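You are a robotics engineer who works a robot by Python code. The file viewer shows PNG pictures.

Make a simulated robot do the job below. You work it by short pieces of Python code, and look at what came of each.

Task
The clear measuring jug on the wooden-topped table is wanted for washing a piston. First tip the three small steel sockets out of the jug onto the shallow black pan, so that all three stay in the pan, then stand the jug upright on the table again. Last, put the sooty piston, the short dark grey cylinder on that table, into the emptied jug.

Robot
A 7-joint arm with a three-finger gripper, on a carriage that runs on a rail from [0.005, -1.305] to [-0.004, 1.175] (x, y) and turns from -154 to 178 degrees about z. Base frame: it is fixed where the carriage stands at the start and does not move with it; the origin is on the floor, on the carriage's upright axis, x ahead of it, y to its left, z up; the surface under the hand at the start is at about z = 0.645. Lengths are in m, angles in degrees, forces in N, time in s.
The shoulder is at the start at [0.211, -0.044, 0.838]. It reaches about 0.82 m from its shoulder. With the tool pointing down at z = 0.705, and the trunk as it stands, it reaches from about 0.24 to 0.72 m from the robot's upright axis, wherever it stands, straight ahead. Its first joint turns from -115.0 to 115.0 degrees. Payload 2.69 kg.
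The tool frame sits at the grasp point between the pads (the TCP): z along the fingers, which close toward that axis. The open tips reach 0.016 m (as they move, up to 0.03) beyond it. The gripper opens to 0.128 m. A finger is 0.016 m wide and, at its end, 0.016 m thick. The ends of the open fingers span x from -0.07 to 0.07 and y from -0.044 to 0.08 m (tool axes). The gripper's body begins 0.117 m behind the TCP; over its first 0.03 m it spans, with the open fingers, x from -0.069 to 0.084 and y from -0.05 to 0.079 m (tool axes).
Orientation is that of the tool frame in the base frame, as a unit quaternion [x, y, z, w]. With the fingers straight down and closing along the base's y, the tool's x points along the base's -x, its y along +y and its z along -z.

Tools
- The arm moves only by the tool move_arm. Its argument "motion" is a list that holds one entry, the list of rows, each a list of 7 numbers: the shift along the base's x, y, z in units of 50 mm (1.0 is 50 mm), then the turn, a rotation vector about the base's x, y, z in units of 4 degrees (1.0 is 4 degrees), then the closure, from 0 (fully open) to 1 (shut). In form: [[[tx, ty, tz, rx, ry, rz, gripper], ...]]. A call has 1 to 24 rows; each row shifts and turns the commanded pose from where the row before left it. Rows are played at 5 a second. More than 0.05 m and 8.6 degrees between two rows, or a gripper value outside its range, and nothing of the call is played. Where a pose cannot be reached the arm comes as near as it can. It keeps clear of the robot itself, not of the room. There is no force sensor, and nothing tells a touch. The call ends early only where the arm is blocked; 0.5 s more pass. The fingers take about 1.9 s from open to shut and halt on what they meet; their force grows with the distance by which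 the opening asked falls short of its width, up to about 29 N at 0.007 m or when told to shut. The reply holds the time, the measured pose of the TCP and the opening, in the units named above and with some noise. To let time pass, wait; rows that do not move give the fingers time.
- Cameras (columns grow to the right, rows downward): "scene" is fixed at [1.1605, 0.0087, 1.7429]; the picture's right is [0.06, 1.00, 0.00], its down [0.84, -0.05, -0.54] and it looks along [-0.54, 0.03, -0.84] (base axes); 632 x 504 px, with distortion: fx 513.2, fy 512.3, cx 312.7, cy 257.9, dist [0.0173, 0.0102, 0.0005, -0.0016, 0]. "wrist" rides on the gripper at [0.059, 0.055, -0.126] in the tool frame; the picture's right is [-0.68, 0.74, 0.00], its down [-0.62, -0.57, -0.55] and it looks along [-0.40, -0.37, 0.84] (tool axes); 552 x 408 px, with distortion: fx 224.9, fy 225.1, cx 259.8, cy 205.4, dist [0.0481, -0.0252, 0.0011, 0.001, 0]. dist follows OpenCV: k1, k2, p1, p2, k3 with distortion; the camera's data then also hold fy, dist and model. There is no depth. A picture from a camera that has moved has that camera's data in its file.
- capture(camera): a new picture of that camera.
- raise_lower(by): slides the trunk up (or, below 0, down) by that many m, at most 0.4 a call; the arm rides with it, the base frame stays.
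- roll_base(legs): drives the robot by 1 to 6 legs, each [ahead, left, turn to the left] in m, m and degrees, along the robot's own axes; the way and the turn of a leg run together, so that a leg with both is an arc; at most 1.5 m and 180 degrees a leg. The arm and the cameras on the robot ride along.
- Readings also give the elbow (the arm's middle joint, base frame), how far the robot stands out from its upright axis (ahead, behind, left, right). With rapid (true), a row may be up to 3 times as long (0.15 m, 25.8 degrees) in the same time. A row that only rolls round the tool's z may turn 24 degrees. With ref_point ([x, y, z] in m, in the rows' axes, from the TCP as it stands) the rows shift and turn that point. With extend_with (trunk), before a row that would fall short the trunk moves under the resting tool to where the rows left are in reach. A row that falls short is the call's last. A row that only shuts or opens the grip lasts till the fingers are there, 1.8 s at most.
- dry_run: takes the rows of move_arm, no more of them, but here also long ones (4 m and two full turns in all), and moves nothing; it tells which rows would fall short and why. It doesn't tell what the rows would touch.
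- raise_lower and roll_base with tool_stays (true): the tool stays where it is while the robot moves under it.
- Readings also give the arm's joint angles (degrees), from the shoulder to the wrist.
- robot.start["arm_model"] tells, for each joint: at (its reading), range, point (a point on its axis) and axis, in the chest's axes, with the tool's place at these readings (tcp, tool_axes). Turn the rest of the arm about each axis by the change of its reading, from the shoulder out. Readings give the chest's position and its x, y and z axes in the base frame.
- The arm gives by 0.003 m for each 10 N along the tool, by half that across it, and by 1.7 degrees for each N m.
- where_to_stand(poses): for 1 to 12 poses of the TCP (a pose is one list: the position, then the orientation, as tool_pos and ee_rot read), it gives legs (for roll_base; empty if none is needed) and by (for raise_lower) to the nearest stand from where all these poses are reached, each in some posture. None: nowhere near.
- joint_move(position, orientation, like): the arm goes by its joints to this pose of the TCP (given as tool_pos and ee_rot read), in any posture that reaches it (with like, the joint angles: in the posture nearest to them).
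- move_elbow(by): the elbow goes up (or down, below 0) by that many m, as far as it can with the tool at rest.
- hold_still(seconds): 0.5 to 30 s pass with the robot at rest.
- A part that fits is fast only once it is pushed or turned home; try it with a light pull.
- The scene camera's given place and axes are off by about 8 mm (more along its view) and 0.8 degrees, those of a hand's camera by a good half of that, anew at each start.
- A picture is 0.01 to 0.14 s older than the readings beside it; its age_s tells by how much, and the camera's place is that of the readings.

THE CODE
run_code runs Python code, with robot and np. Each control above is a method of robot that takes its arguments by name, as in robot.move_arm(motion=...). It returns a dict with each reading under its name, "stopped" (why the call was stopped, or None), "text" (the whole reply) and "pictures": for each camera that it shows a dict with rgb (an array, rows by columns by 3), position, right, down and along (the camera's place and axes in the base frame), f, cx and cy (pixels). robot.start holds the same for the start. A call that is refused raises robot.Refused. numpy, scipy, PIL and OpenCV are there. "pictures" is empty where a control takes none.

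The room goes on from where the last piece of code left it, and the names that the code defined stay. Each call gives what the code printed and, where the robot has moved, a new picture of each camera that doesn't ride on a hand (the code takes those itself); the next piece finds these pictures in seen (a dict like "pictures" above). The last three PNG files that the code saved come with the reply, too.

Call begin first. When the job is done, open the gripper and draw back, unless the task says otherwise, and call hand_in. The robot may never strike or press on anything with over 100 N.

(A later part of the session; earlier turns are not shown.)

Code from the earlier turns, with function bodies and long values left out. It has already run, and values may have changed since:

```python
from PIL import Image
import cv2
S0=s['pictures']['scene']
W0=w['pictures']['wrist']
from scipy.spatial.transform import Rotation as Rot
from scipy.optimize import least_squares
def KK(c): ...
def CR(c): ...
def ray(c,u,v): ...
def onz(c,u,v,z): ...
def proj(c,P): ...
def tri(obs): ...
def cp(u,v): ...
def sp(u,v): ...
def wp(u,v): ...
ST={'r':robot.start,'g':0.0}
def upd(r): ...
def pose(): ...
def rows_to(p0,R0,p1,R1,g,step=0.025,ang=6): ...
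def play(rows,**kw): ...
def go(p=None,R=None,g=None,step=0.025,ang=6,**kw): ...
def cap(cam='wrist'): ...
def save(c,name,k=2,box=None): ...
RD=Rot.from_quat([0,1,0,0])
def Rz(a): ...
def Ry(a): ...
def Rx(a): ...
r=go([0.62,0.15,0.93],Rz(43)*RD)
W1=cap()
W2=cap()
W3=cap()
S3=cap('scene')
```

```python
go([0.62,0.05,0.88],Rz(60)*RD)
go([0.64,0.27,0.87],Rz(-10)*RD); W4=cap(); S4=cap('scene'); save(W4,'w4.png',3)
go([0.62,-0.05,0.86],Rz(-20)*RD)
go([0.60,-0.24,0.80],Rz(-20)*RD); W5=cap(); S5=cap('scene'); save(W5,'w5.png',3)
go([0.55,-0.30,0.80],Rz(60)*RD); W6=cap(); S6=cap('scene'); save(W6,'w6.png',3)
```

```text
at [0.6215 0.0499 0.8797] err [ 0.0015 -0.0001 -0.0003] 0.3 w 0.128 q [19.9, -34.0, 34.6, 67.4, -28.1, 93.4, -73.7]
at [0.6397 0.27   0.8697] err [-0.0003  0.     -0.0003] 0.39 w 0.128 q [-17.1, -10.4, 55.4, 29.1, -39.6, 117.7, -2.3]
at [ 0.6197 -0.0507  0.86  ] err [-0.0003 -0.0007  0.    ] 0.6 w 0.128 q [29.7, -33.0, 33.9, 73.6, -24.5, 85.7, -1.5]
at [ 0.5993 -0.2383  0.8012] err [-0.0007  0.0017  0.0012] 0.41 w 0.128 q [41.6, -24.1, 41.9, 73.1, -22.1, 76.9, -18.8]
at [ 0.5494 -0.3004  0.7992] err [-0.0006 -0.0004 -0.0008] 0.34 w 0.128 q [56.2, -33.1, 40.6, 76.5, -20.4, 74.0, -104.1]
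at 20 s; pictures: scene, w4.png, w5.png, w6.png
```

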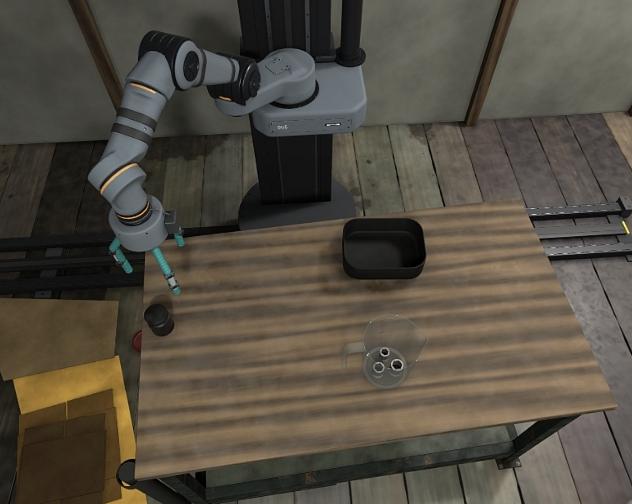

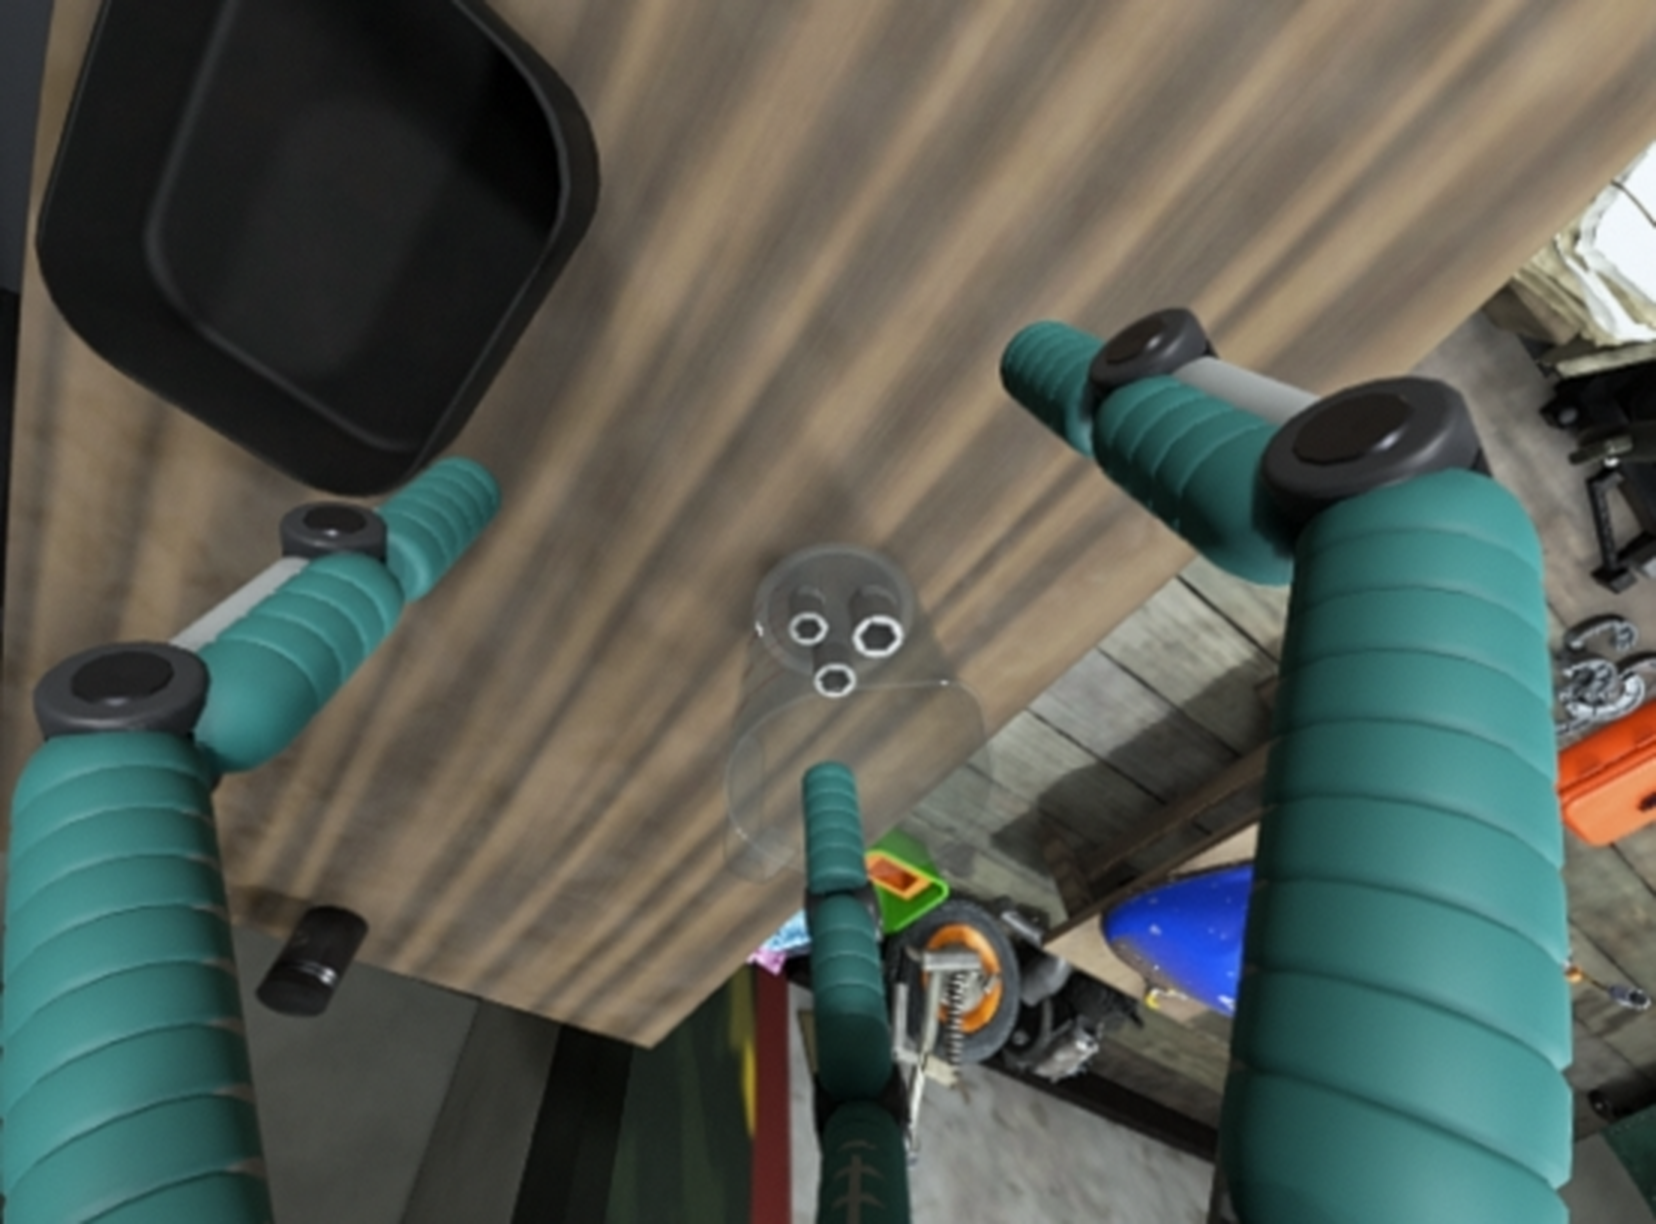

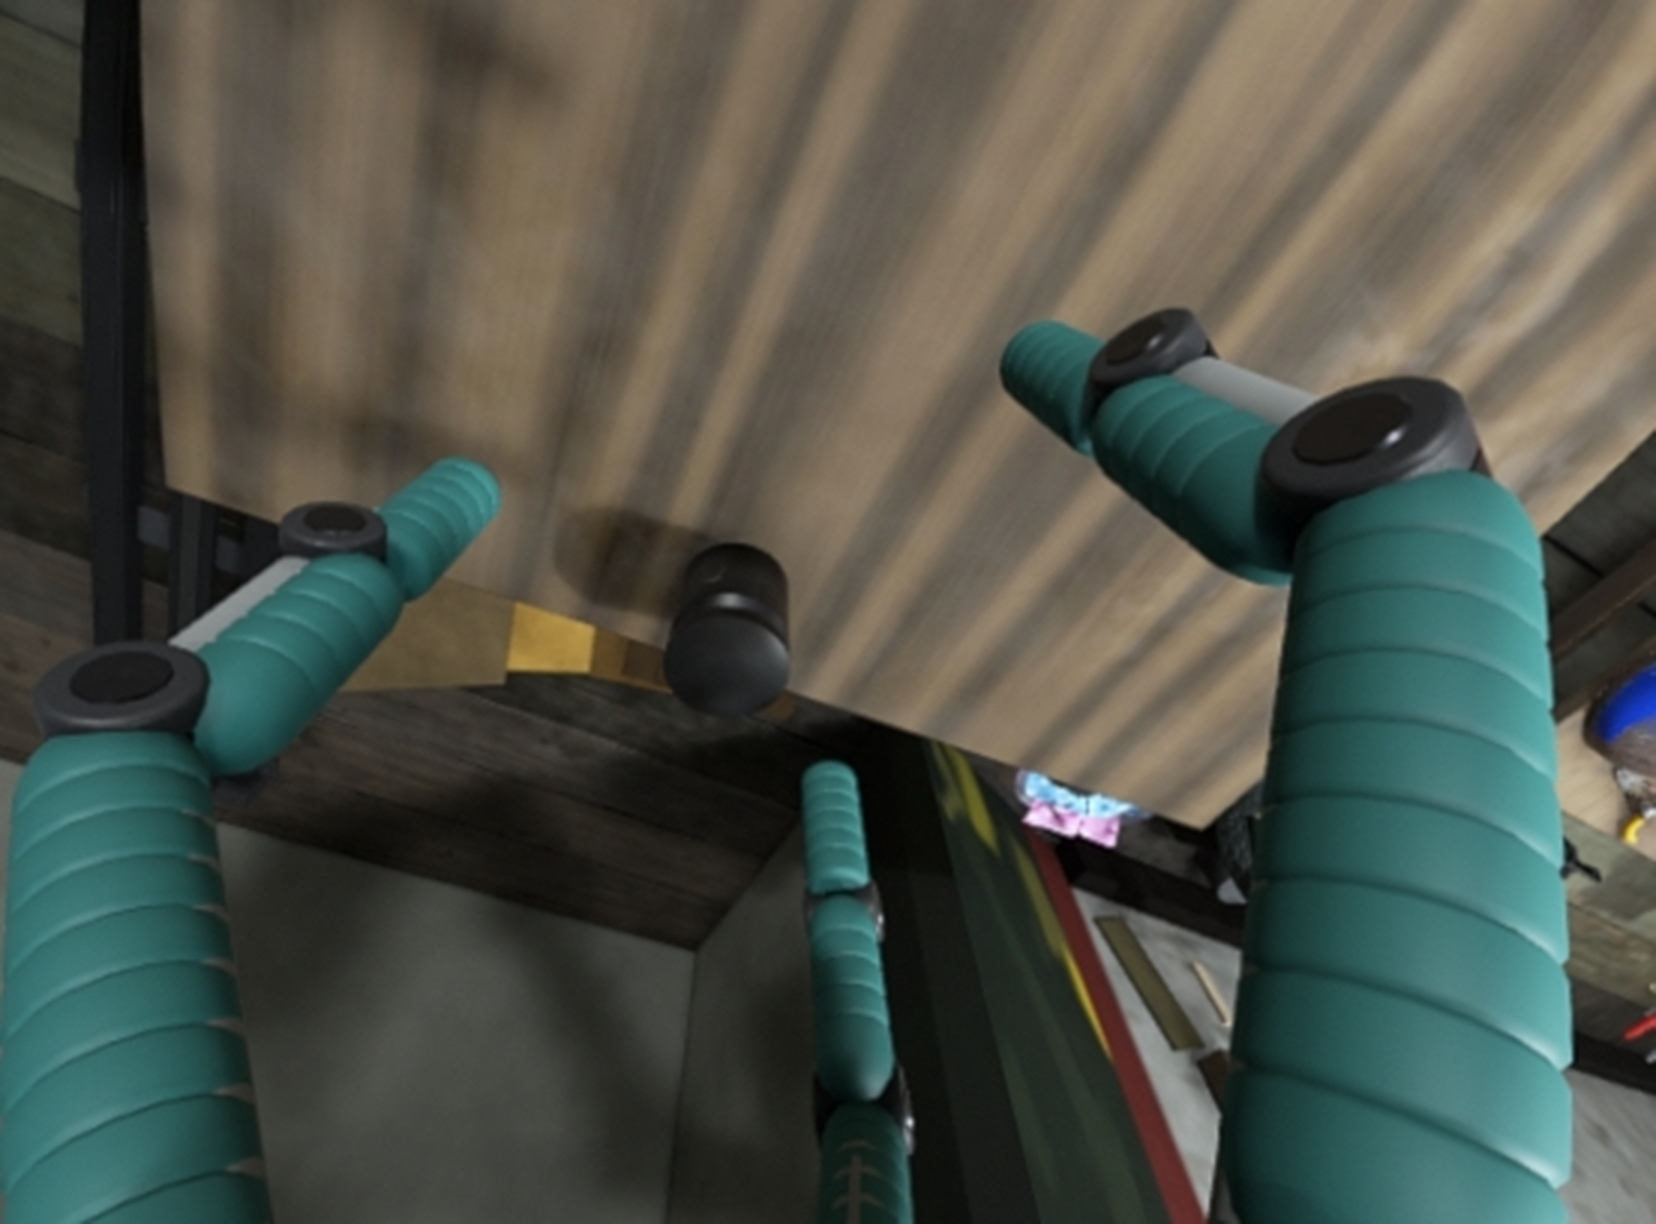

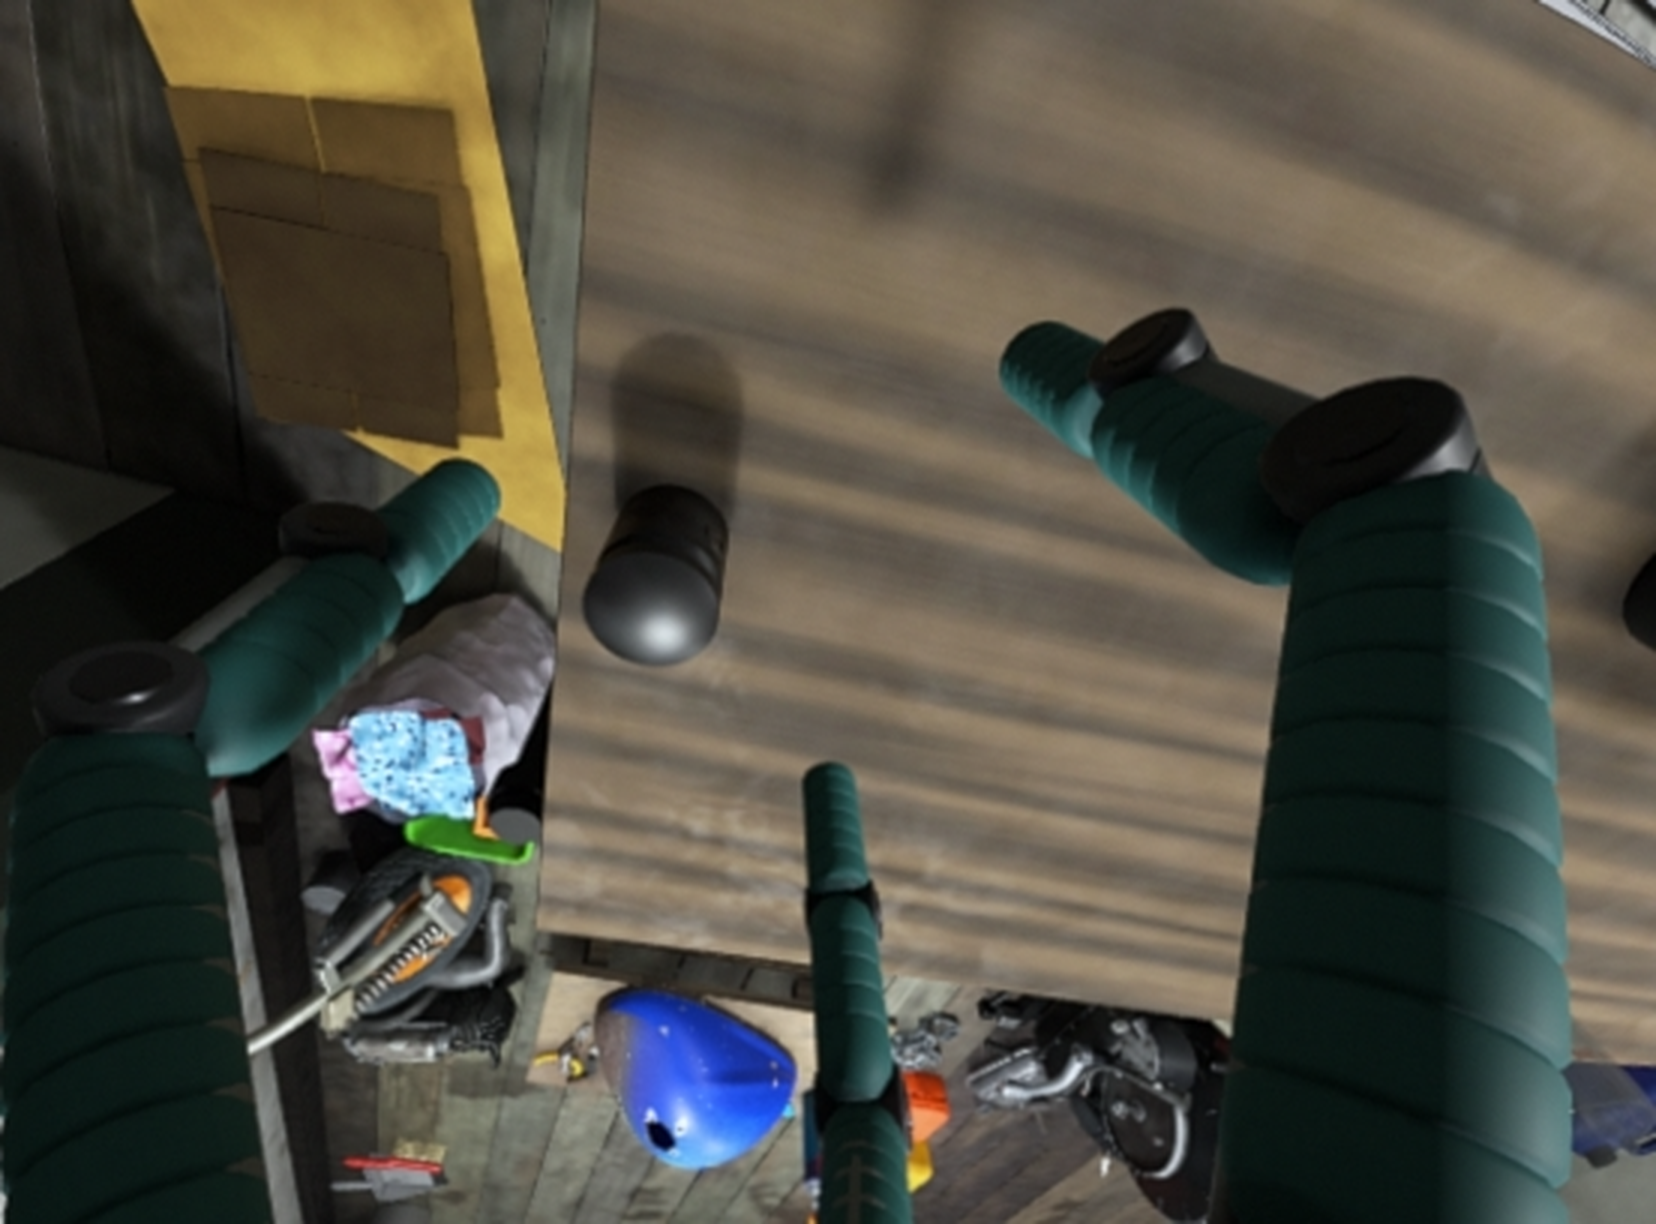

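```python
def px(u,v,k,o=(0,0)): return (o[0]+(u+.5)/k-.5,o[1]+(v+.5)/k-.5)
obs=[('A',S0,cp(448,911)),('B',S0,cp(413,1003)),('C',S0,cp(522,989)),('P',S0,sp(468,940)),('bl',S0,sp(405,1436)),('tl',S0,sp(438,727)),('br',S0,sp(1853,1218)),
('A',W0,wp(811,444)),('B',W0,wp(809,482)),('P',W0,wp(321,651)),('bl',W0,wp(513,706)),
('A',W1,wp(542,369)),('B',W1,wp(522,401)),('C',W1,wp(564,401)),
('A',W2,px(500,255,4,(150,120))),('B',W2,px(450,337,4,(150,120))),('C',W2,px(553,336,4,(150,120))),
('A',W3,sp(867,724)),('B',W3,sp(797,742)),('br',W3,sp(1078,1063)),
('A',W4,sp(807,628)),('B',W4,sp(834,680)),('C',W4,sp(878,636)),('bl',W4,sp(651,1048)),('P',W4,sp(293,997)),
('P',W5,sp(726,664)),('bl',W5,sp(1202,829)),('tl',W5,sp(167,487)),
('P',W6,sp(651,607)),('bl',W6,sp(537,930))]
names=['A','B','C','P','bl','tl','br']
P0=np.array([[.73,.18,.685],[.764,.164,.685],[.764,.21,.685],[.617,-.314,.71],[.945,-.34,.645],[.376,-.38,.645],[.863,.678,.645]])
def fixs(c,x):
    d=dict(c); R=Rot.from_rotvec(x[3:6]).as_matrix()
    d['position']=np.array(c['position'])+x[:3]
    for k in('right','down','along'): d[k]=R@np.array(c[k])
    return d
def fixw(c,x):
    d=dict(c); M=CR(c).T; R=M@Rot.from_rotvec(x[3:6]).as_matrix()
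    d['position']=np.array(c['position'])+M@x[:3]
    d['right'],d['down'],d['along']=R.T
    return d
def res(x):
    P=x[12:].reshape(-1,3); out=[]
    for n,c,uv in obs:
        cc=fixs(c,x[:6]) if c['f']>400 else fixw(c,x[6:12])
        out+=list((proj(cc,P[names.index(n)])[0]-uv)/(0.4 if c['f']>400 else 0.6))
    out+=list(x[:3]/0.008)+list(x[3:6]/np.radians(.8))+list(x[6:9]/0.004)+list(x[9:12]/np.radians(.5))
    out+=[(P[i,2]-.645)/.002 for i in(4,5,6)]
    return np.array(out)
sol=least_squares(res,np.r_[np.zeros(12),P0.ravel()],loss='soft_l1'); X=sol.x
print(X[:3],np.degrees(X[3:6]),X[6:9],np.degrees(X[9:12])); print(dict(zip(names,X[12:].reshape(-1,3)))); print(np.round(res(X),1))
def F(c): return fixs(c,X[:6]) if c['f']>400 else fixw(c,X[6:12])
```

```text
[ 0.0022 -0.0081 -0.0005] [-0.571  -0.1605 -0.3327] [ 0.0014  0.0013 -0.0018] [-0.0044  0.1454  0.2435]
{'A': array([0.7363, 0.1745, 0.6812]), 'B': array([0.7709, 0.1565, 0.6836]), 'C': array([0.7691, 0.1967, 0.6859]), 'P': array([ 0.6217, -0.3277,  0.7071]), 'bl': array([ 0.9528, -0.3512,  0.6452]), 'tl': array([ 0.3776, -0.3952,  0.645 ]), 'br': array([0.8736, 0.6563, 0.6443])}
[-0.1  0.6 -0.5  0.1  0.5  0.1  0.5  1.7 -0.5 -0.6 -0.1 -0.6  0.2 -0.5
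 -0.1 -0.2  0.1 -0.8 -0.5  1.3  3.2 -0.  -0.  -0.   0.3  0.5 -0.1  0.4
 -0.7 -0.5 -0.5 -0.7 -0.2 -0.5  0.6  1.8 -0.   1.5 -1.5  0.1  0.1 -0.
 -0.1 -0.  -0.2  0.2  0.4 -0.5 -0.3 -0.6  0.   1.1  0.8  0.   0.3 -0.1
  0.6 -0.7 -0.5 -0.7  0.3 -1.  -0.1 -0.7 -0.2 -0.4  0.3  0.3 -0.4 -0.
  0.3  0.5  0.1  0.  -0.3]
at 20 s; pictures: none, as the robot has not moved
```

```python
o2=(150,120)
base=[(S0,cp(320,1005)),(S0,cp(583,1005)),(S0,cp(455,1133)),(W2,px(497,148,4,o2)),(W2,px(380,250,4,o2)),(W2,px(616,245,4,o2)),(W4,sp(835,543)),(W4,sp(754,610)),(W4,sp(916,600)),(W3,sp(835,636)),(W3,sp(750,700)),(W3,sp(918,695))]
Pb=np.array([onz(F(c),*uv,.648) for c,uv in base])
f=least_squares(lambda x:np.hypot(Pb[:,0]-x[0],Pb[:,1]-x[1])-x[2],[.75,.18,.05]);print('base',f.x,f.fun)
rim=[(S0,cp(322,850)),(S0,cp(365,735)),(S0,cp(480,685)),(S0,cp(525,692)),(S0,cp(475,1011)),(S0,cp(345,930)),(S0,cp(327,884)),(S0,cp(560,1007)),
(W2,px(330,437,4,o2)),(W2,px(410,621,4,o2)),(W2,px(390,372,4,o2)),(W2,px(470,638,4,o2)),(W4,sp(728,780)),(W4,sp(740,834)),(W4,sp(770,712)),(W1,wp(478,486)),(W1,wp(475,450))]
def rr(x):
    P=np.array([onz(F(c),*uv,x[3]) for c,uv in rim]); return np.hypot(P[:,0]-x[0],P[:,1]-x[1])-x[2]
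f2=least_squares(rr,[.75,.18,.06,.78]);print('rim',f2.x,f2.fun)
print('spout',tri([(F(S0),*cp(708,828)),(F(W2),*px(772,492,4,o2)),(F(W1),*wp(640,457))]))
print('handle end',tri([(F(S0),*cp(207,1017)),(F(W2),*px(258,298,4,o2)),(F(W1),*wp(444,388)),(F(W3),*sp(718,640))]))
print('handle root',tri([(F(S0),*cp(325,880)),(F(W2),*px(322,487,4,o2))]))
def enh(c,box,k,name,lo=None):
    a=c['rgb'][box[1]:box[3],box[0]:box[2]].astype(np.float32)
    a=cv2.resize(a,None,fx=k,fy=k,interpolation=cv2.INTER_CUBIC)
    l,h=np.percentile(a,[2,98]) if lo is None else lo
    a=np.clip((a-l)/(h-l),0,1)*255
    Image.fromarray(a.astype(np.uint8)).save(name)
enh(S0,(335,305,435,395),10,'a.png'); enh(W2,(185,145,355,290),7,'b.png'); enh(W3,(205,195,345,345),7,'c.png')
```

```text
base [0.758  0.176  0.0495] [-0.0011 -0.0004  0.0003  0.0005 -0.0012  0.0004 -0.0008  0.      0.0007
  0.0022  0.0001 -0.0007]
rim [0.7584 0.1762 0.0587 0.7914] [-0.0003 -0.0005  0.0008 -0.0002 -0.0003  0.0013  0.0002 -0.0008 -0.0003
 -0.0001 -0.     -0.0004 -0.0016  0.0004  0.0013  0.0017 -0.0013]
spout (array([0.7555, 0.2465, 0.7881]), [np.float64(0.0012450632907313034), np.float64(0.0002836893256909148), np.float64(0.001522699470819115)])
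handle end (array([0.763 , 0.0822, 0.6701]), [np.float64(0.0033053987936506276), np.float64(0.0018042279965574534), np.float64(0.003331185845522495), np.float64(0.004210584839163351)])
handle root (array([0.7619, 0.1186, 0.7803]), [np.float64(0.0004930008562990877), np.float64(0.0004930008562991512)])
at 20 s; pictures: a.png, b.png, c.png
```

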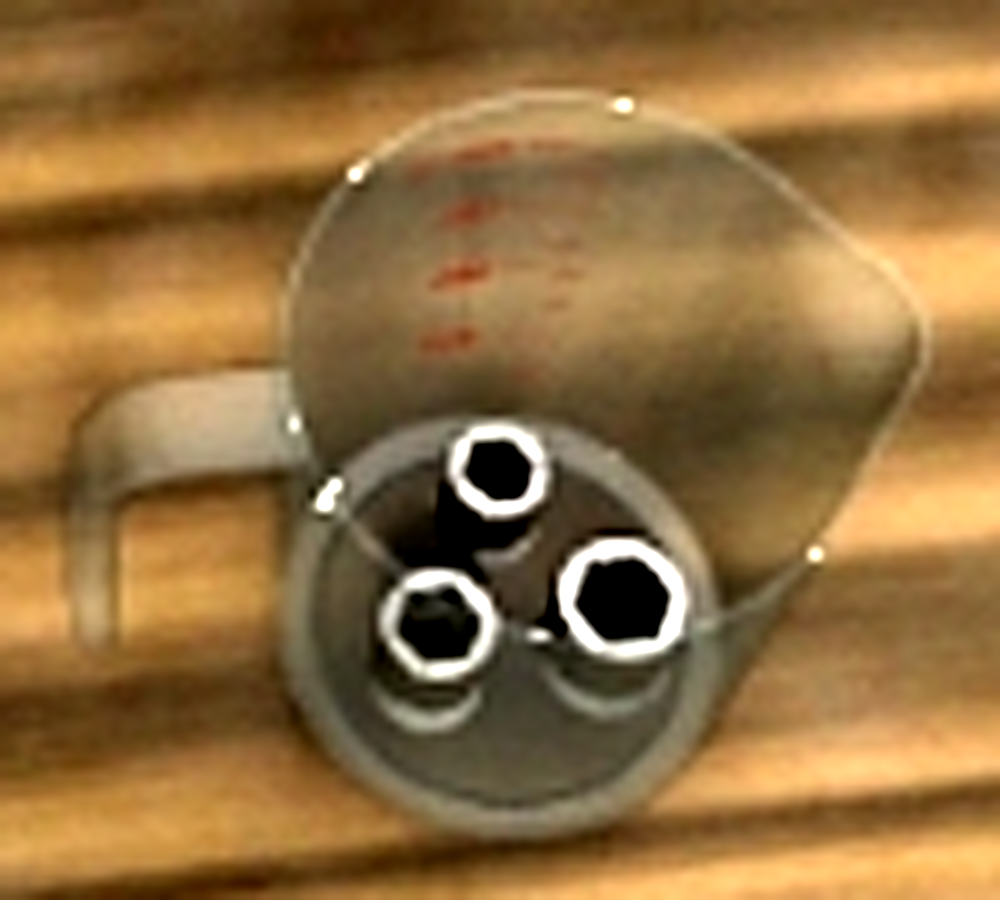

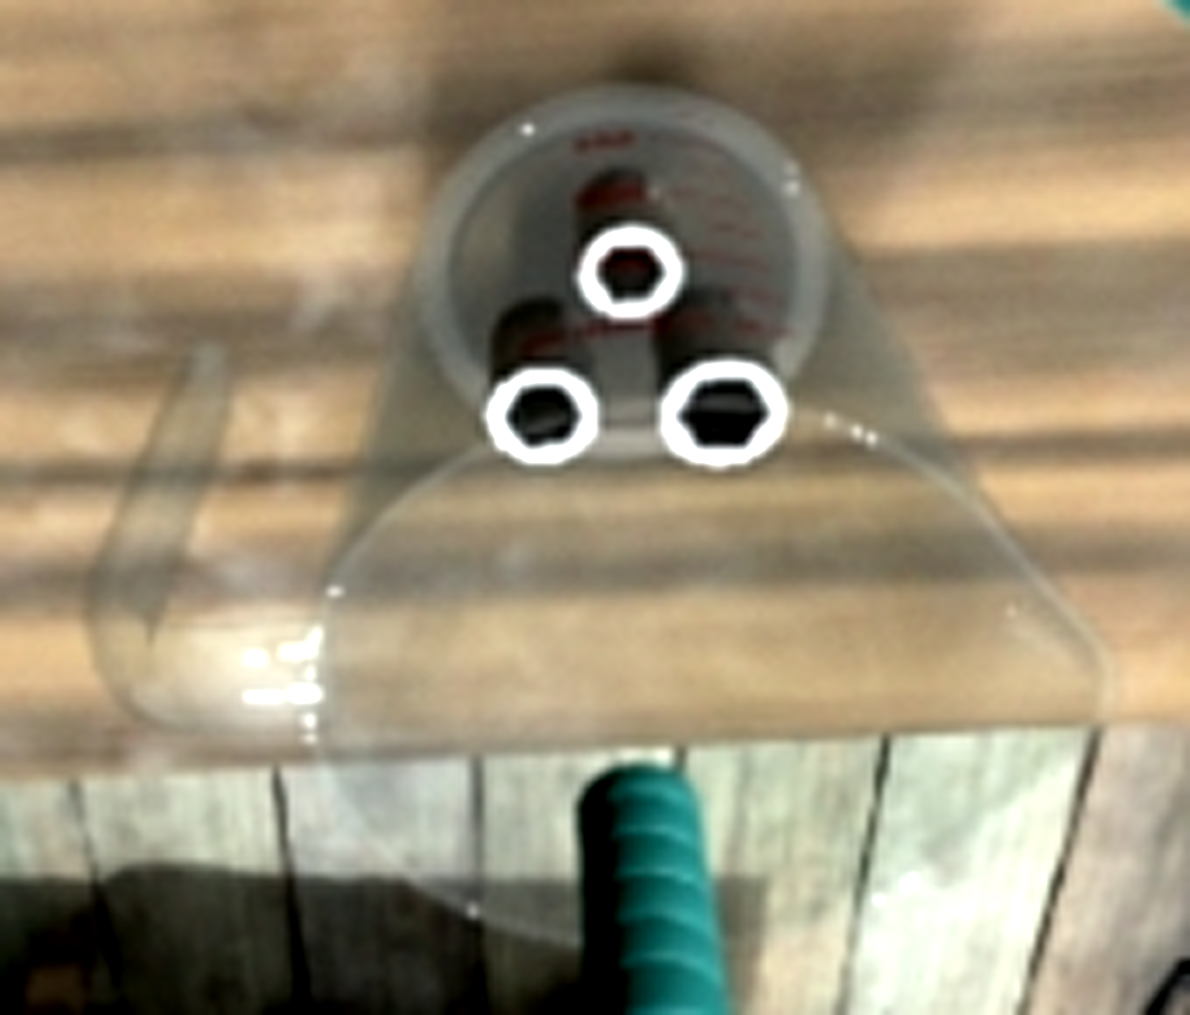

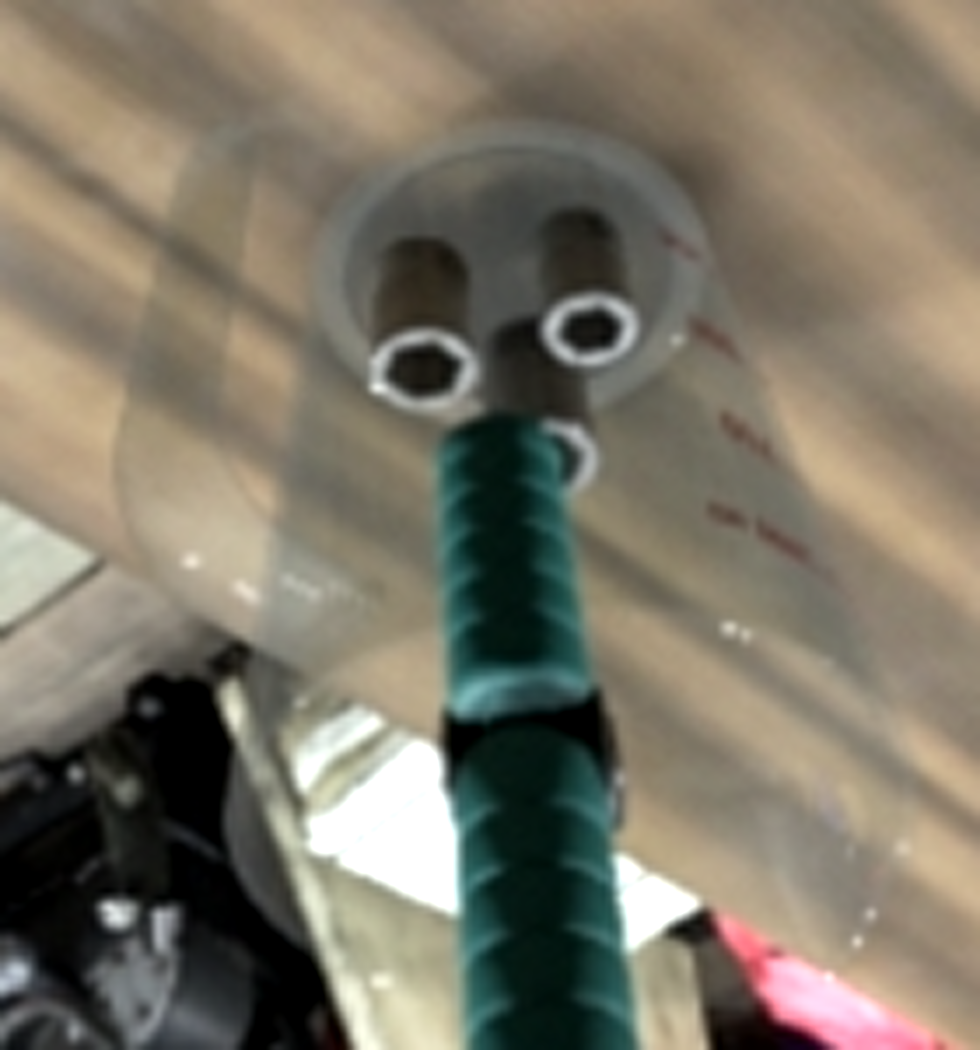

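```python
AM=robot.start['arm_model']; AT=np.array(AM['at']); RNG=np.array(AM['range']); PT=np.array(AM['point']); AX=np.array(AM['axis']); AX/=np.linalg.norm(AX,axis=1)[:,None]
TCP0=np.array(AM['tcp']); TA=np.array(AM['tool_axes']).T
def fk(q,ch=(0,0,.9564,0)):
    R=Rz(ch[3]).as_matrix(); t=np.array(ch[:3],float); pts=[];axs=[]
    for i in range(7):
        pts.append(R@PT[i]+t); axs.append(R@AX[i])
        Ri=cv2.Rodrigues(AX[i]*np.radians(q[i]-AT[i]))[0]
        t=t+R@(PT[i]-Ri@PT[i]); R=R@Ri
    return R@TCP0+t,R@TA,np.array(pts),np.array(axs)
r=ST['r']; print(fk(r['joint angles'])[:2],r['tool_pos'],Rot.from_quat(r['ee_rot']).as_matrix(),r['elbow'])
def ik(p,R,ch,q0,it=80):
    q=np.array(q0,float); Rm=R.as_matrix()
    for _ in range(it):
        t,Rt,pts,axs=fk(q,ch); e=np.r_[p-t,0.25*Rot.from_matrix(Rm@Rt.T).as_rotvec()]
        if np.linalg.norm(e)<2e-4: return q
        J=np.vstack([np.cross(axs,t-pts).T,0.25*axs.T])
        dq=np.degrees(J.T@np.linalg.solve(J@J.T+1e-4*np.eye(6),e)); dq*=min(1,15/np.abs(dq).max())
        q=np.clip(q+dq,RNG[:,0],RNG[:,1])
    return None
# pan rim fit: rounded rectangle
pr=[(S0,cp(440,110)),(S0,cp(300,111)),(S0,cp(580,112)),(S0,cp(196,260)),(S0,cp(694,290)),(S0,cp(320,418)),(S0,cp(560,412)),(S0,cp(220,135)),(S0,cp(660,145)),(S0,cp(678,372)),
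(W0,wp(453,115)),(W0,wp(500,215)),(W0,wp(590,308)),(W0,wp(780,200)),(W0,wp(903,40)),(W0,wp(490,40)),(W0,wp(870,120)),
(W4,sp(38,240)),(W4,sp(80,50)),(W4,sp(200,415)),(W4,sp(350,495)),(W4,sp(100,350)),(W1,wp(600,108)),(W1,wp(700,113)),(W1,wp(775,40))]
def sdf(P,x):
    c,s=np.cos(x[2]),np.sin(x[2]); d=P[:,:2]-x[:2]; u=np.abs(np.c_[d@[c,s],d@[-s,c]])-(x[3:5]-x[5])
    return np.linalg.norm(np.maximum(u,0),axis=1)+np.minimum(u.max(1),0)-x[5]
f3=least_squares(lambda x:sdf(np.array([onz(F(c),*uv,x[6]) for c,uv in pr]),x),[.45,.21,0,.075,.1,.04,.70],loss='soft_l1',f_scale=.001);print(f3.x,f3.fun); PAN=f3.x
```

```text
(array([ 0.5501, -0.3011,  0.7967]), array([[-0.4965, -0.868 ,  0.0029],
       [-0.868 ,  0.4965,  0.003 ],
       [-0.004 , -0.001 , -1.    ]])) [0.5494, -0.3004, 0.7992] [[-0.4961 -0.8683  0.0035]
 [-0.8683  0.4961  0.002 ]
 [-0.0035 -0.002  -1.    ]] [0.3436, -0.214, 1.1569]
[ 0.4605  0.2098 -0.0494  0.0756  0.099   0.0415  0.7009] [-0.0001  0.0006 -0.002   0.0031  0.0005  0.0006 -0.0003  0.0022  0.0015
 -0.0032 -0.0001 -0.0022  0.      0.0021  0.0004 -0.0005 -0.0009 -0.0004
  0.0007 -0.0006  0.001  -0.0009 -0.0001 -0.0003 -0.0003]
at 20 s; pictures: none, as the robot has not moved
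```

```python
JC=np.array([0.758,0.176,0.645]); JY=3.0   # jug frame: y = spout, x = tool heading
def Rgrasp(p):
    p=np.radians(p); z=np.array([np.cos(p),0,-np.sin(p)]); y=np.array([0,-1.,0]); return Rot.from_matrix(np.c_[np.cross(y,z),y,z])
PITCH=20; GJ=np.array([0,-0.093,0.088]); RG=Rgrasp(PITCH); LIP=np.array([0,0.070,0.144])
def tool_of(pj,Rj): return pj+Rj.apply(GJ),Rj*RG
def pourpose(th,yaw,lip):
    Rj=Rz(yaw)*Rx(-th); return np.array(lip)-Rj.apply(LIP),Rj
def interp(a,b,n):
    rv=(b[1]*a[1].inv()).as_rotvec(); return [(a[0]+(b[0]-a[0])*s,Rot.from_rotvec(rv*s)*a[1]) for s in np.linspace(0,1,n+1)[1:]]
def path(yaw):
    g=tool_of(JC,Rz(JY)); pre=(g[0]-0.10*g[1].apply([0,0,1]),g[1]); up=(g[0]+[0,0,.09],g[1])
    P=[pre]+interp(pre,g,3)+interp(g,up,2)
    pp=[tool_of(*pourpose(th,yaw,[.46,.21,max(.695,.705+.144*np.cos(np.radians(th))+.02*(th<90))])) for th in range(0,141,10)]
    return P+interp(up,pp[0],8)+pp
def runpath(P,ch,q0):
    Q=[];q=q0
    for p,R in P:
        q=ik(p,R,ch,q,40)
        if q is None: break
        Q.append(q)
    return np.array(Q)
import time;t0=time.time()
for yaw in (0,30,50):
  P=path(yaw)
  for by,hd in ((0,0),(-.2,20),(-.35,35),(.3,-20),(.5,-30)):
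    for cz in (.86,):
      for s in (1,-1):
        for j7 in (-100,100):
          ch=(0,by,cz,hd); q0=ik(*P[0],ch,[30,-60,20,100,s*60,s*60,j7])
          if q0 is None: continue
          Q=runpath(P,ch,q0)
          print(yaw,by,hd,cz,len(Q),len(P),np.round(q0),np.round(Q[-1]),round(np.abs(np.diff(Q,axis=0)).max()) if len(Q)>1 else '') if len(Q)>20 else None
print(time.time()-t0)
```

```text
0 -0.2 20 0.86 25 29 [  41.  -77.   42.  109. -131.   64.  -46.] [ -13.  -55.   45.  106. -120.  127. -172.] 18
0 -0.2 20 0.86 29 29 [  98. -129.   70.   45.  108.  -52.  119.] [  -1.  -70.   75.   57.  144. -143.   48.] 16
0 -0.35 35 0.86 23 29 [  34.  -61.   51.   87. -117.   64.  -62.] [ -11.  -39.   44.   86. -120.  123. -171.] 17
0 -0.35 35 0.86 28 29 [ 56. -85.  62.  62. 110. -65. 136.] [ -38.   -6.   88.   20.  121. -121.   20.] 23
0 0.5 -30 0.86 27 29 [ 59. -54.  52.  86. 106.  48.  27.] [ 109. -130.   43.  135.  148.  120. -160.] 20
30 -0.2 20 0.86 26 29 [  41.  -77.   42.  109. -131.   64.  -46.] [  20.  -94.   44.  116. -137.  115. -167.] 18
30 -0.35 35 0.86 25 29 [  34.  -61.   51.   87. -117.   64.  -62.] [  11.  -66.   48.  100. -134.  105. -164.] 17
30 -0.35 35 0.86 29 29 [ 56. -85.  62.  62. 110. -65. 136.] [  15.  -75.   73.   63.  108. -113.   36.] 16
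30 0.3 -20 0.86 26 29 [ 73. -84.  42. 109. 150.  49.  -4.] [ 112. -131.   37.  143.  127.  120. -150.] 24
30 0.5 -30 0.86 28 29 [ 59. -54.  52.  86. 106.  48.  27.] [ 112. -105.   49.  126.   87.  123. -167.] 23
50 0.3 -20 0.86 27 29 [ 73. -84.  42. 109. 150.  49.  -4.] [ 112. -114.   43.  135.   88.  122. -159.] 24
50 0.5 -30 0.86 29 29 [ 59. -54.  52.  86. 106.  48.  27.] [ 112.  -95.   58.  105.   54.  129. -167.] 22
50 0.5 -30 0.86 22 29 [  48.  -40.   48.   94.  -47.  -53. -131.] [  68.  -48.   40.   87.  -61.  -94. -170.] 17
4.155916690826416
at 20 s; pictures: none, as the robot has not moved
```

```python
for yaw,by,hd,cz in((30,-.3,25,.90),(20,-.25,20,.90),(40,-.3,25,.90)):
    P=path(yaw); ch=(0,by,cz,hd); q0=ik(*P[0],ch,[56,-85,62,62,110,-65,136]); Q=runpath(P,ch,q0); print(yaw,by,hd,cz,len(Q))
    for i in (0,3,5,9,13,18,23,26,len(Q)-1):
        t,R,pts,_=fk(Q[i],ch); print('  ',i,np.round(Q[i]),'sh',np.round(pts[2],2),'el',np.round(pts[3],2),'wr',np.round(pts[5],2),'tcp',np.round(t,2))
go([0.52,-0.10,0.98],Rz(20)*RD)
r=upd(robot.roll_base(legs=[[0,-0.3,0],[0,0,25]])); print(r['text'])
```

```text
30 -0.3 25 0.9 29
   0 [ 58. -95.  66.  64. 104. -64. 143.] sh [ 0.19 -0.36  0.9 ] el [ 0.31 -0.11  0.99] wr [0.41 0.06 0.86] tcp [0.67 0.08 0.77]
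   3 [ 45. -73.  76.  50.  98. -54. 135.] sh [ 0.2  -0.33  0.9 ] el [ 0.37 -0.1   0.94] wr [0.5  0.07 0.83] tcp [0.76 0.08 0.73]
   5 [ 44. -72.  63.  55. 105. -54. 125.] sh [ 0.2  -0.32  0.9 ] el [ 0.37 -0.11  1.  ] wr [0.5  0.07 0.92] tcp [0.76 0.08 0.82]
   9 [  73. -106.   56.   74.   87.  -47.  140.] sh [ 0.16 -0.39  0.9 ] el [ 0.29 -0.17  1.03] wr [0.4  0.   0.91] tcp [0.65 0.08 0.82]
   13 [  96. -131.   49.   91.   61.  -44.  160.] sh [ 0.1  -0.42  0.9 ] el [ 0.22 -0.22  1.06] wr [ 0.31 -0.06  0.91] tcp [0.54 0.07 0.81]
   18 [  78. -125.   41.   89.   95.  -62.  104.] sh [ 0.15 -0.4   0.9 ] el [ 0.22 -0.2   1.09] wr [ 0.28 -0.01  0.97] tcp [0.54 0.07 0.9 ]
   23 [  53. -115.   62.   73.  111.  -97.   75.] sh [ 0.19 -0.35  0.9 ] el [ 0.2  -0.08  1.01] wr [0.21 0.11 0.87] tcp [0.49 0.16 0.87]
   26 [  32. -102.   72.   62.  113. -111.   53.] sh [ 0.21 -0.29  0.9 ] el [ 0.19 -0.01  0.95] wr [0.17 0.18 0.82] tcp [0.44 0.24 0.86]
   28 [  19.  -91.   79.   59.  111. -116.   39.] sh [ 0.21 -0.26  0.9 ] el [0.18 0.03 0.92] wr [0.16 0.21 0.77] tcp [0.42 0.29 0.84]
20 -0.25 20 0.9 29
   0 [  64. -103.   64.   69.   99.  -61.  146.] sh [ 0.17 -0.34  0.9 ] el [ 0.31 -0.1   1.  ] wr [0.41 0.06 0.86] tcp [0.67 0.08 0.77]
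   3 [ 51. -82.  74.  55.  94. -53. 139.] sh [ 0.19 -0.31  0.9 ] el [ 0.37 -0.09  0.95] wr [0.5  0.07 0.83] tcp [0.76 0.08 0.73]
   5 [ 49. -80.  61.  60. 101. -51. 128.] sh [ 0.19 -0.31  0.9 ] el [ 0.36 -0.1   1.01] wr [0.5  0.07 0.92] tcp [0.76 0.08 0.82]
   9 [  76. -114.   53.   80.   88.  -52.  145.] sh [ 0.14 -0.36  0.9 ] el [ 0.28 -0.15  1.05] wr [0.38 0.02 0.91] tcp [0.64 0.07 0.82]
   13 [  90. -135.   43.  104.   77.  -58.  165.] sh [ 0.11 -0.38  0.9 ] el [ 0.2  -0.17  1.09] wr [ 0.27 -0.03  0.91] tcp [0.52 0.06 0.81]
   18 [  74. -130.   38.   96.  108.  -76.  111.] sh [ 0.15 -0.36  0.9 ] el [ 0.2  -0.16  1.11] wr [0.25 0.03 0.97] tcp [0.52 0.06 0.9 ]
   23 [  48. -117.   61.   73.  125. -109.   80.] sh [ 0.2 -0.3  0.9] el [ 0.2  -0.03  1.01] wr [0.2  0.16 0.87] tcp [0.48 0.16 0.87]
   26 [  26. -101.   72.   62.  126. -122.   57.] sh [ 0.21 -0.25  0.9 ] el [0.19 0.04 0.95] wr [0.17 0.23 0.82] tcp [0.45 0.24 0.86]
   28 [  12.  -88.   80.   58.  123. -125.   42.] sh [ 0.21 -0.21  0.9 ] el [0.18 0.08 0.92] wr [0.16 0.26 0.77] tcp [0.43 0.29 0.84]
40 -0.3 25 0.9 29
   0 [ 58. -95.  66.  64. 104. -64. 143.] sh [ 0.19 -0.36  0.9 ] el [ 0.31 -0.11  0.99] wr [0.41 0.06 0.86] tcp [0.67 0.08 0.77]
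   3 [ 45. -73.  76.  50.  98. -54. 135.] sh [ 0.2  -0.33  0.9 ] el [ 0.37 -0.1   0.94] wr [0.5  0.07 0.83] tcp [0.76 0.08 0.73]
   5 [ 44. -72.  63.  55. 105. -54. 125.] sh [ 0.2  -0.32  0.9 ] el [ 0.37 -0.11  1.  ] wr [0.5  0.07 0.92] tcp [0.76 0.08 0.82]
   9 [  75. -106.   57.   71.   79.  -40.  138.] sh [ 0.15 -0.4   0.9 ] el [ 0.3  -0.18  1.03] wr [ 0.42 -0.01  0.91] tcp [0.66 0.08 0.82]
   13 [ 106. -132.   54.   79.   32.  -28.  168.] sh [ 0.08 -0.43  0.9 ] el [ 0.24 -0.23  1.04] wr [ 0.36 -0.08  0.91] tcp [0.56 0.09 0.81]
   18 [  89. -127.   44.   84.   76.  -45.  102.] sh [ 0.12 -0.42  0.9 ] el [ 0.23 -0.22  1.08] wr [ 0.32 -0.04  0.97] tcp [0.56 0.09 0.9 ]
   23 [  69. -126.   61.   73.   93.  -83.   72.] sh [ 0.17 -0.38  0.9 ] el [ 0.21 -0.12  1.01] wr [0.23 0.07 0.87] tcp [0.5  0.17 0.87]
   26 [  51. -117.   72.   63.   98.  -99.   50.] sh [ 0.2  -0.34  0.9 ] el [ 0.19 -0.06  0.96] wr [0.18 0.13 0.82] tcp [0.44 0.24 0.86]
   28 [  39. -109.   79.   59.   98. -106.   37.] sh [ 0.21 -0.31  0.9 ] el [ 0.18 -0.02  0.92] wr [0.16 0.16 0.77] tcp [0.4  0.28 0.84]
at [ 0.5205 -0.101   0.9796] err [ 0.0005 -0.001  -0.0004] 0.27 w 0.128 q [37.0, -35.7, 13.8, 77.5, -34.3, 107.9, -55.6]
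t: 26.4
tool_pos: [0.516, -0.165, 0.9797]
ee_rot: [-0.384, 0.924, 0.002, -0.001]
gripper_width: 0.128
joint angles: [37.0, -35.7, 13.8, 77.4, -34.3, 108.0, -55.7]
elbow: [0.3006, -0.2617, 1.2297]
trunk travel left (down, up): [-0.576, 0.414]
robot x, y, heading: [0.0064, -0.2924, 25.2]
stands out: [0.82, 0.625, 1.574, 1.157]
chest position: [0.0006, -0.2955, 0.9595]
chest axes: [[0.905, 0.4255, 0.0], [-0.4255, 0.905, 0.0001], [0.0, -0.0001, 1.0]]
at 26 s; pictures: scene
```

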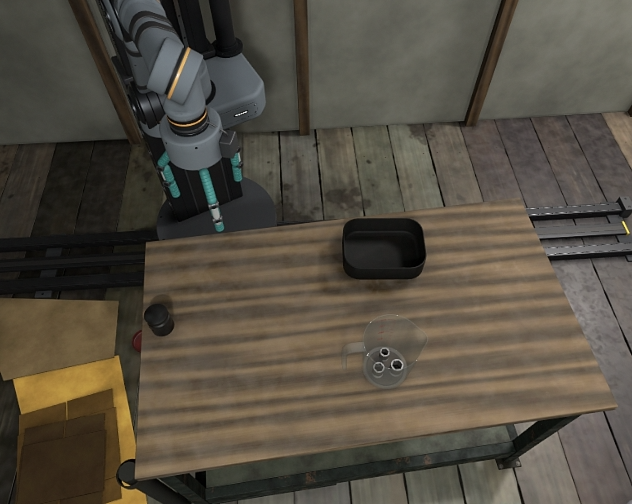

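```python
def chest():
    r=ST['r']; a=r['chest axes'][0]; return (*r['chest position'],np.degrees(np.arctan2(a[1],a[0])))
R1=Rz(JY)*RG; p1=np.array([0.72,-0.02,0.95])
q=ik(p1,R1,chest(),[55,-85,60,60,104,-60,135]); print(q)
try:
    r=upd(robot.joint_move(position=list(p1),orientation=list(R1.as_quat()),like=list(q))); print(r['text'])
except robot.Refused as e: print('refused',e)
```

```text
[ 69.4837 -94.3152  46.3662  73.7243 101.2094 -50.6293 126.3553]
t: 30.2
tool_pos: [0.719, -0.0212, 0.9483]
ee_rot: [0.818, 0.022, 0.575, -0.017]
gripper_width: 0.128
joint angles: [65.1, -89.8, 41.9, 78.5, 100.3, -50.5, 127.3]
elbow: [0.3148, -0.2049, 1.1326]
trunk travel left (down, up): [-0.576, 0.414]
robot x, y, heading: [0.0064, -0.2924, 25.2]
stands out: [0.82, 0.626, 1.574, 1.157]
chest position: [0.001, -0.2942, 0.942]
chest axes: [[0.9048, 0.4258, 0.0], [-0.4258, 0.9048, 0.0001], [0.0001, -0.0001, 1.0]]
at 30 s; pictures: scene
```

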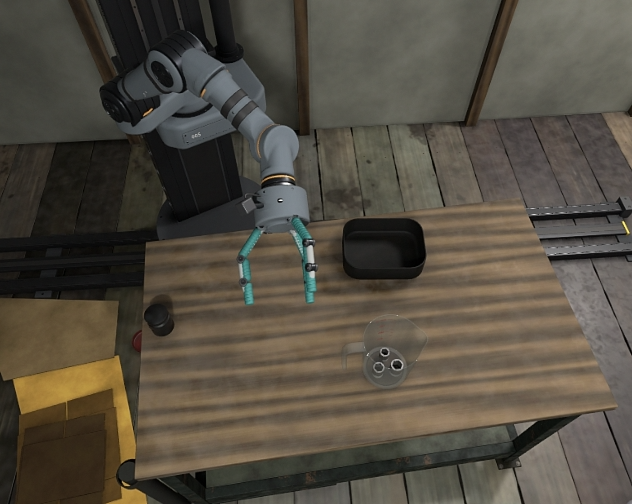

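```python
def grip(g,n=1):
    ST['g']=g; r=upd(robot.move_arm(motion=[[[0,0,0,0,0,0,float(g)]]*n])); return r['gripper_width']
def rect(c,o,eu,ev,ur,vr,s=4000):
    U,V=np.meshgrid(np.arange(ur[0],ur[1],1/s),np.arange(vr[0],vr[1],1/s))
    P=o+U[...,None]*eu+V[...,None]*ev; uv=proj(F(c),P.reshape(-1,3)).reshape(*U.shape,2).astype(np.float32)
    im=cv2.remap(c['rgb'],uv[...,0],uv[...,1],cv2.INTER_CUBIC); ov=im.copy()
    for u in np.arange(np.ceil(ur[0]*100),ur[1]*100):
        x=int((u/100-ur[0])*s); cv2.line(ov,(x,0),(x,im.shape[0]),(255,255,0) if u==0 else (255,255,255),1); cv2.putText(im,str(int(u)),(x+2,12),0,.4,(255,255,0)); cv2.putText(ov,str(int(u)),(x+2,12),0,.4,(255,255,0))
    for v in np.arange(np.ceil(vr[0]*100),vr[1]*100):
        y=int((v/100-vr[0])*s); cv2.line(ov,(0,y),(im.shape[1],y),(255,255,0) if v==0 else (255,255,255),1); cv2.putText(im,str(int(v)),(2,y-2),0,.4,(255,255,0)); cv2.putText(ov,str(int(v)),(2,y-2),0,.4,(255,255,0))
    return cv2.addWeighted(im,.65,ov,.35,0)
ims=[];GW={}
for g in (0.5,0.6,0.72,0.9):
    w=grip(g,2); c=cap('scene'); p,R=pose(); M=R.as_matrix(); print(g,w); GW[g]=(w,c,cap())
    ims.append(rect(c,p,-M[:,1],M[:,2],(-.08,.06),(-.14,.05),3400))
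Image.fromarray(np.hstack(ims)).save('a.png')
Image.fromarray(np.hstack([GW[0.6][2]['rgb'],GW[0.9][2]['rgb']])).save('b.png')
```

```text
0.5 0.064
0.6 0.0508
0.72 0.036
0.9 0.0128
at 34 s; pictures: scene, a.png, b.png
```

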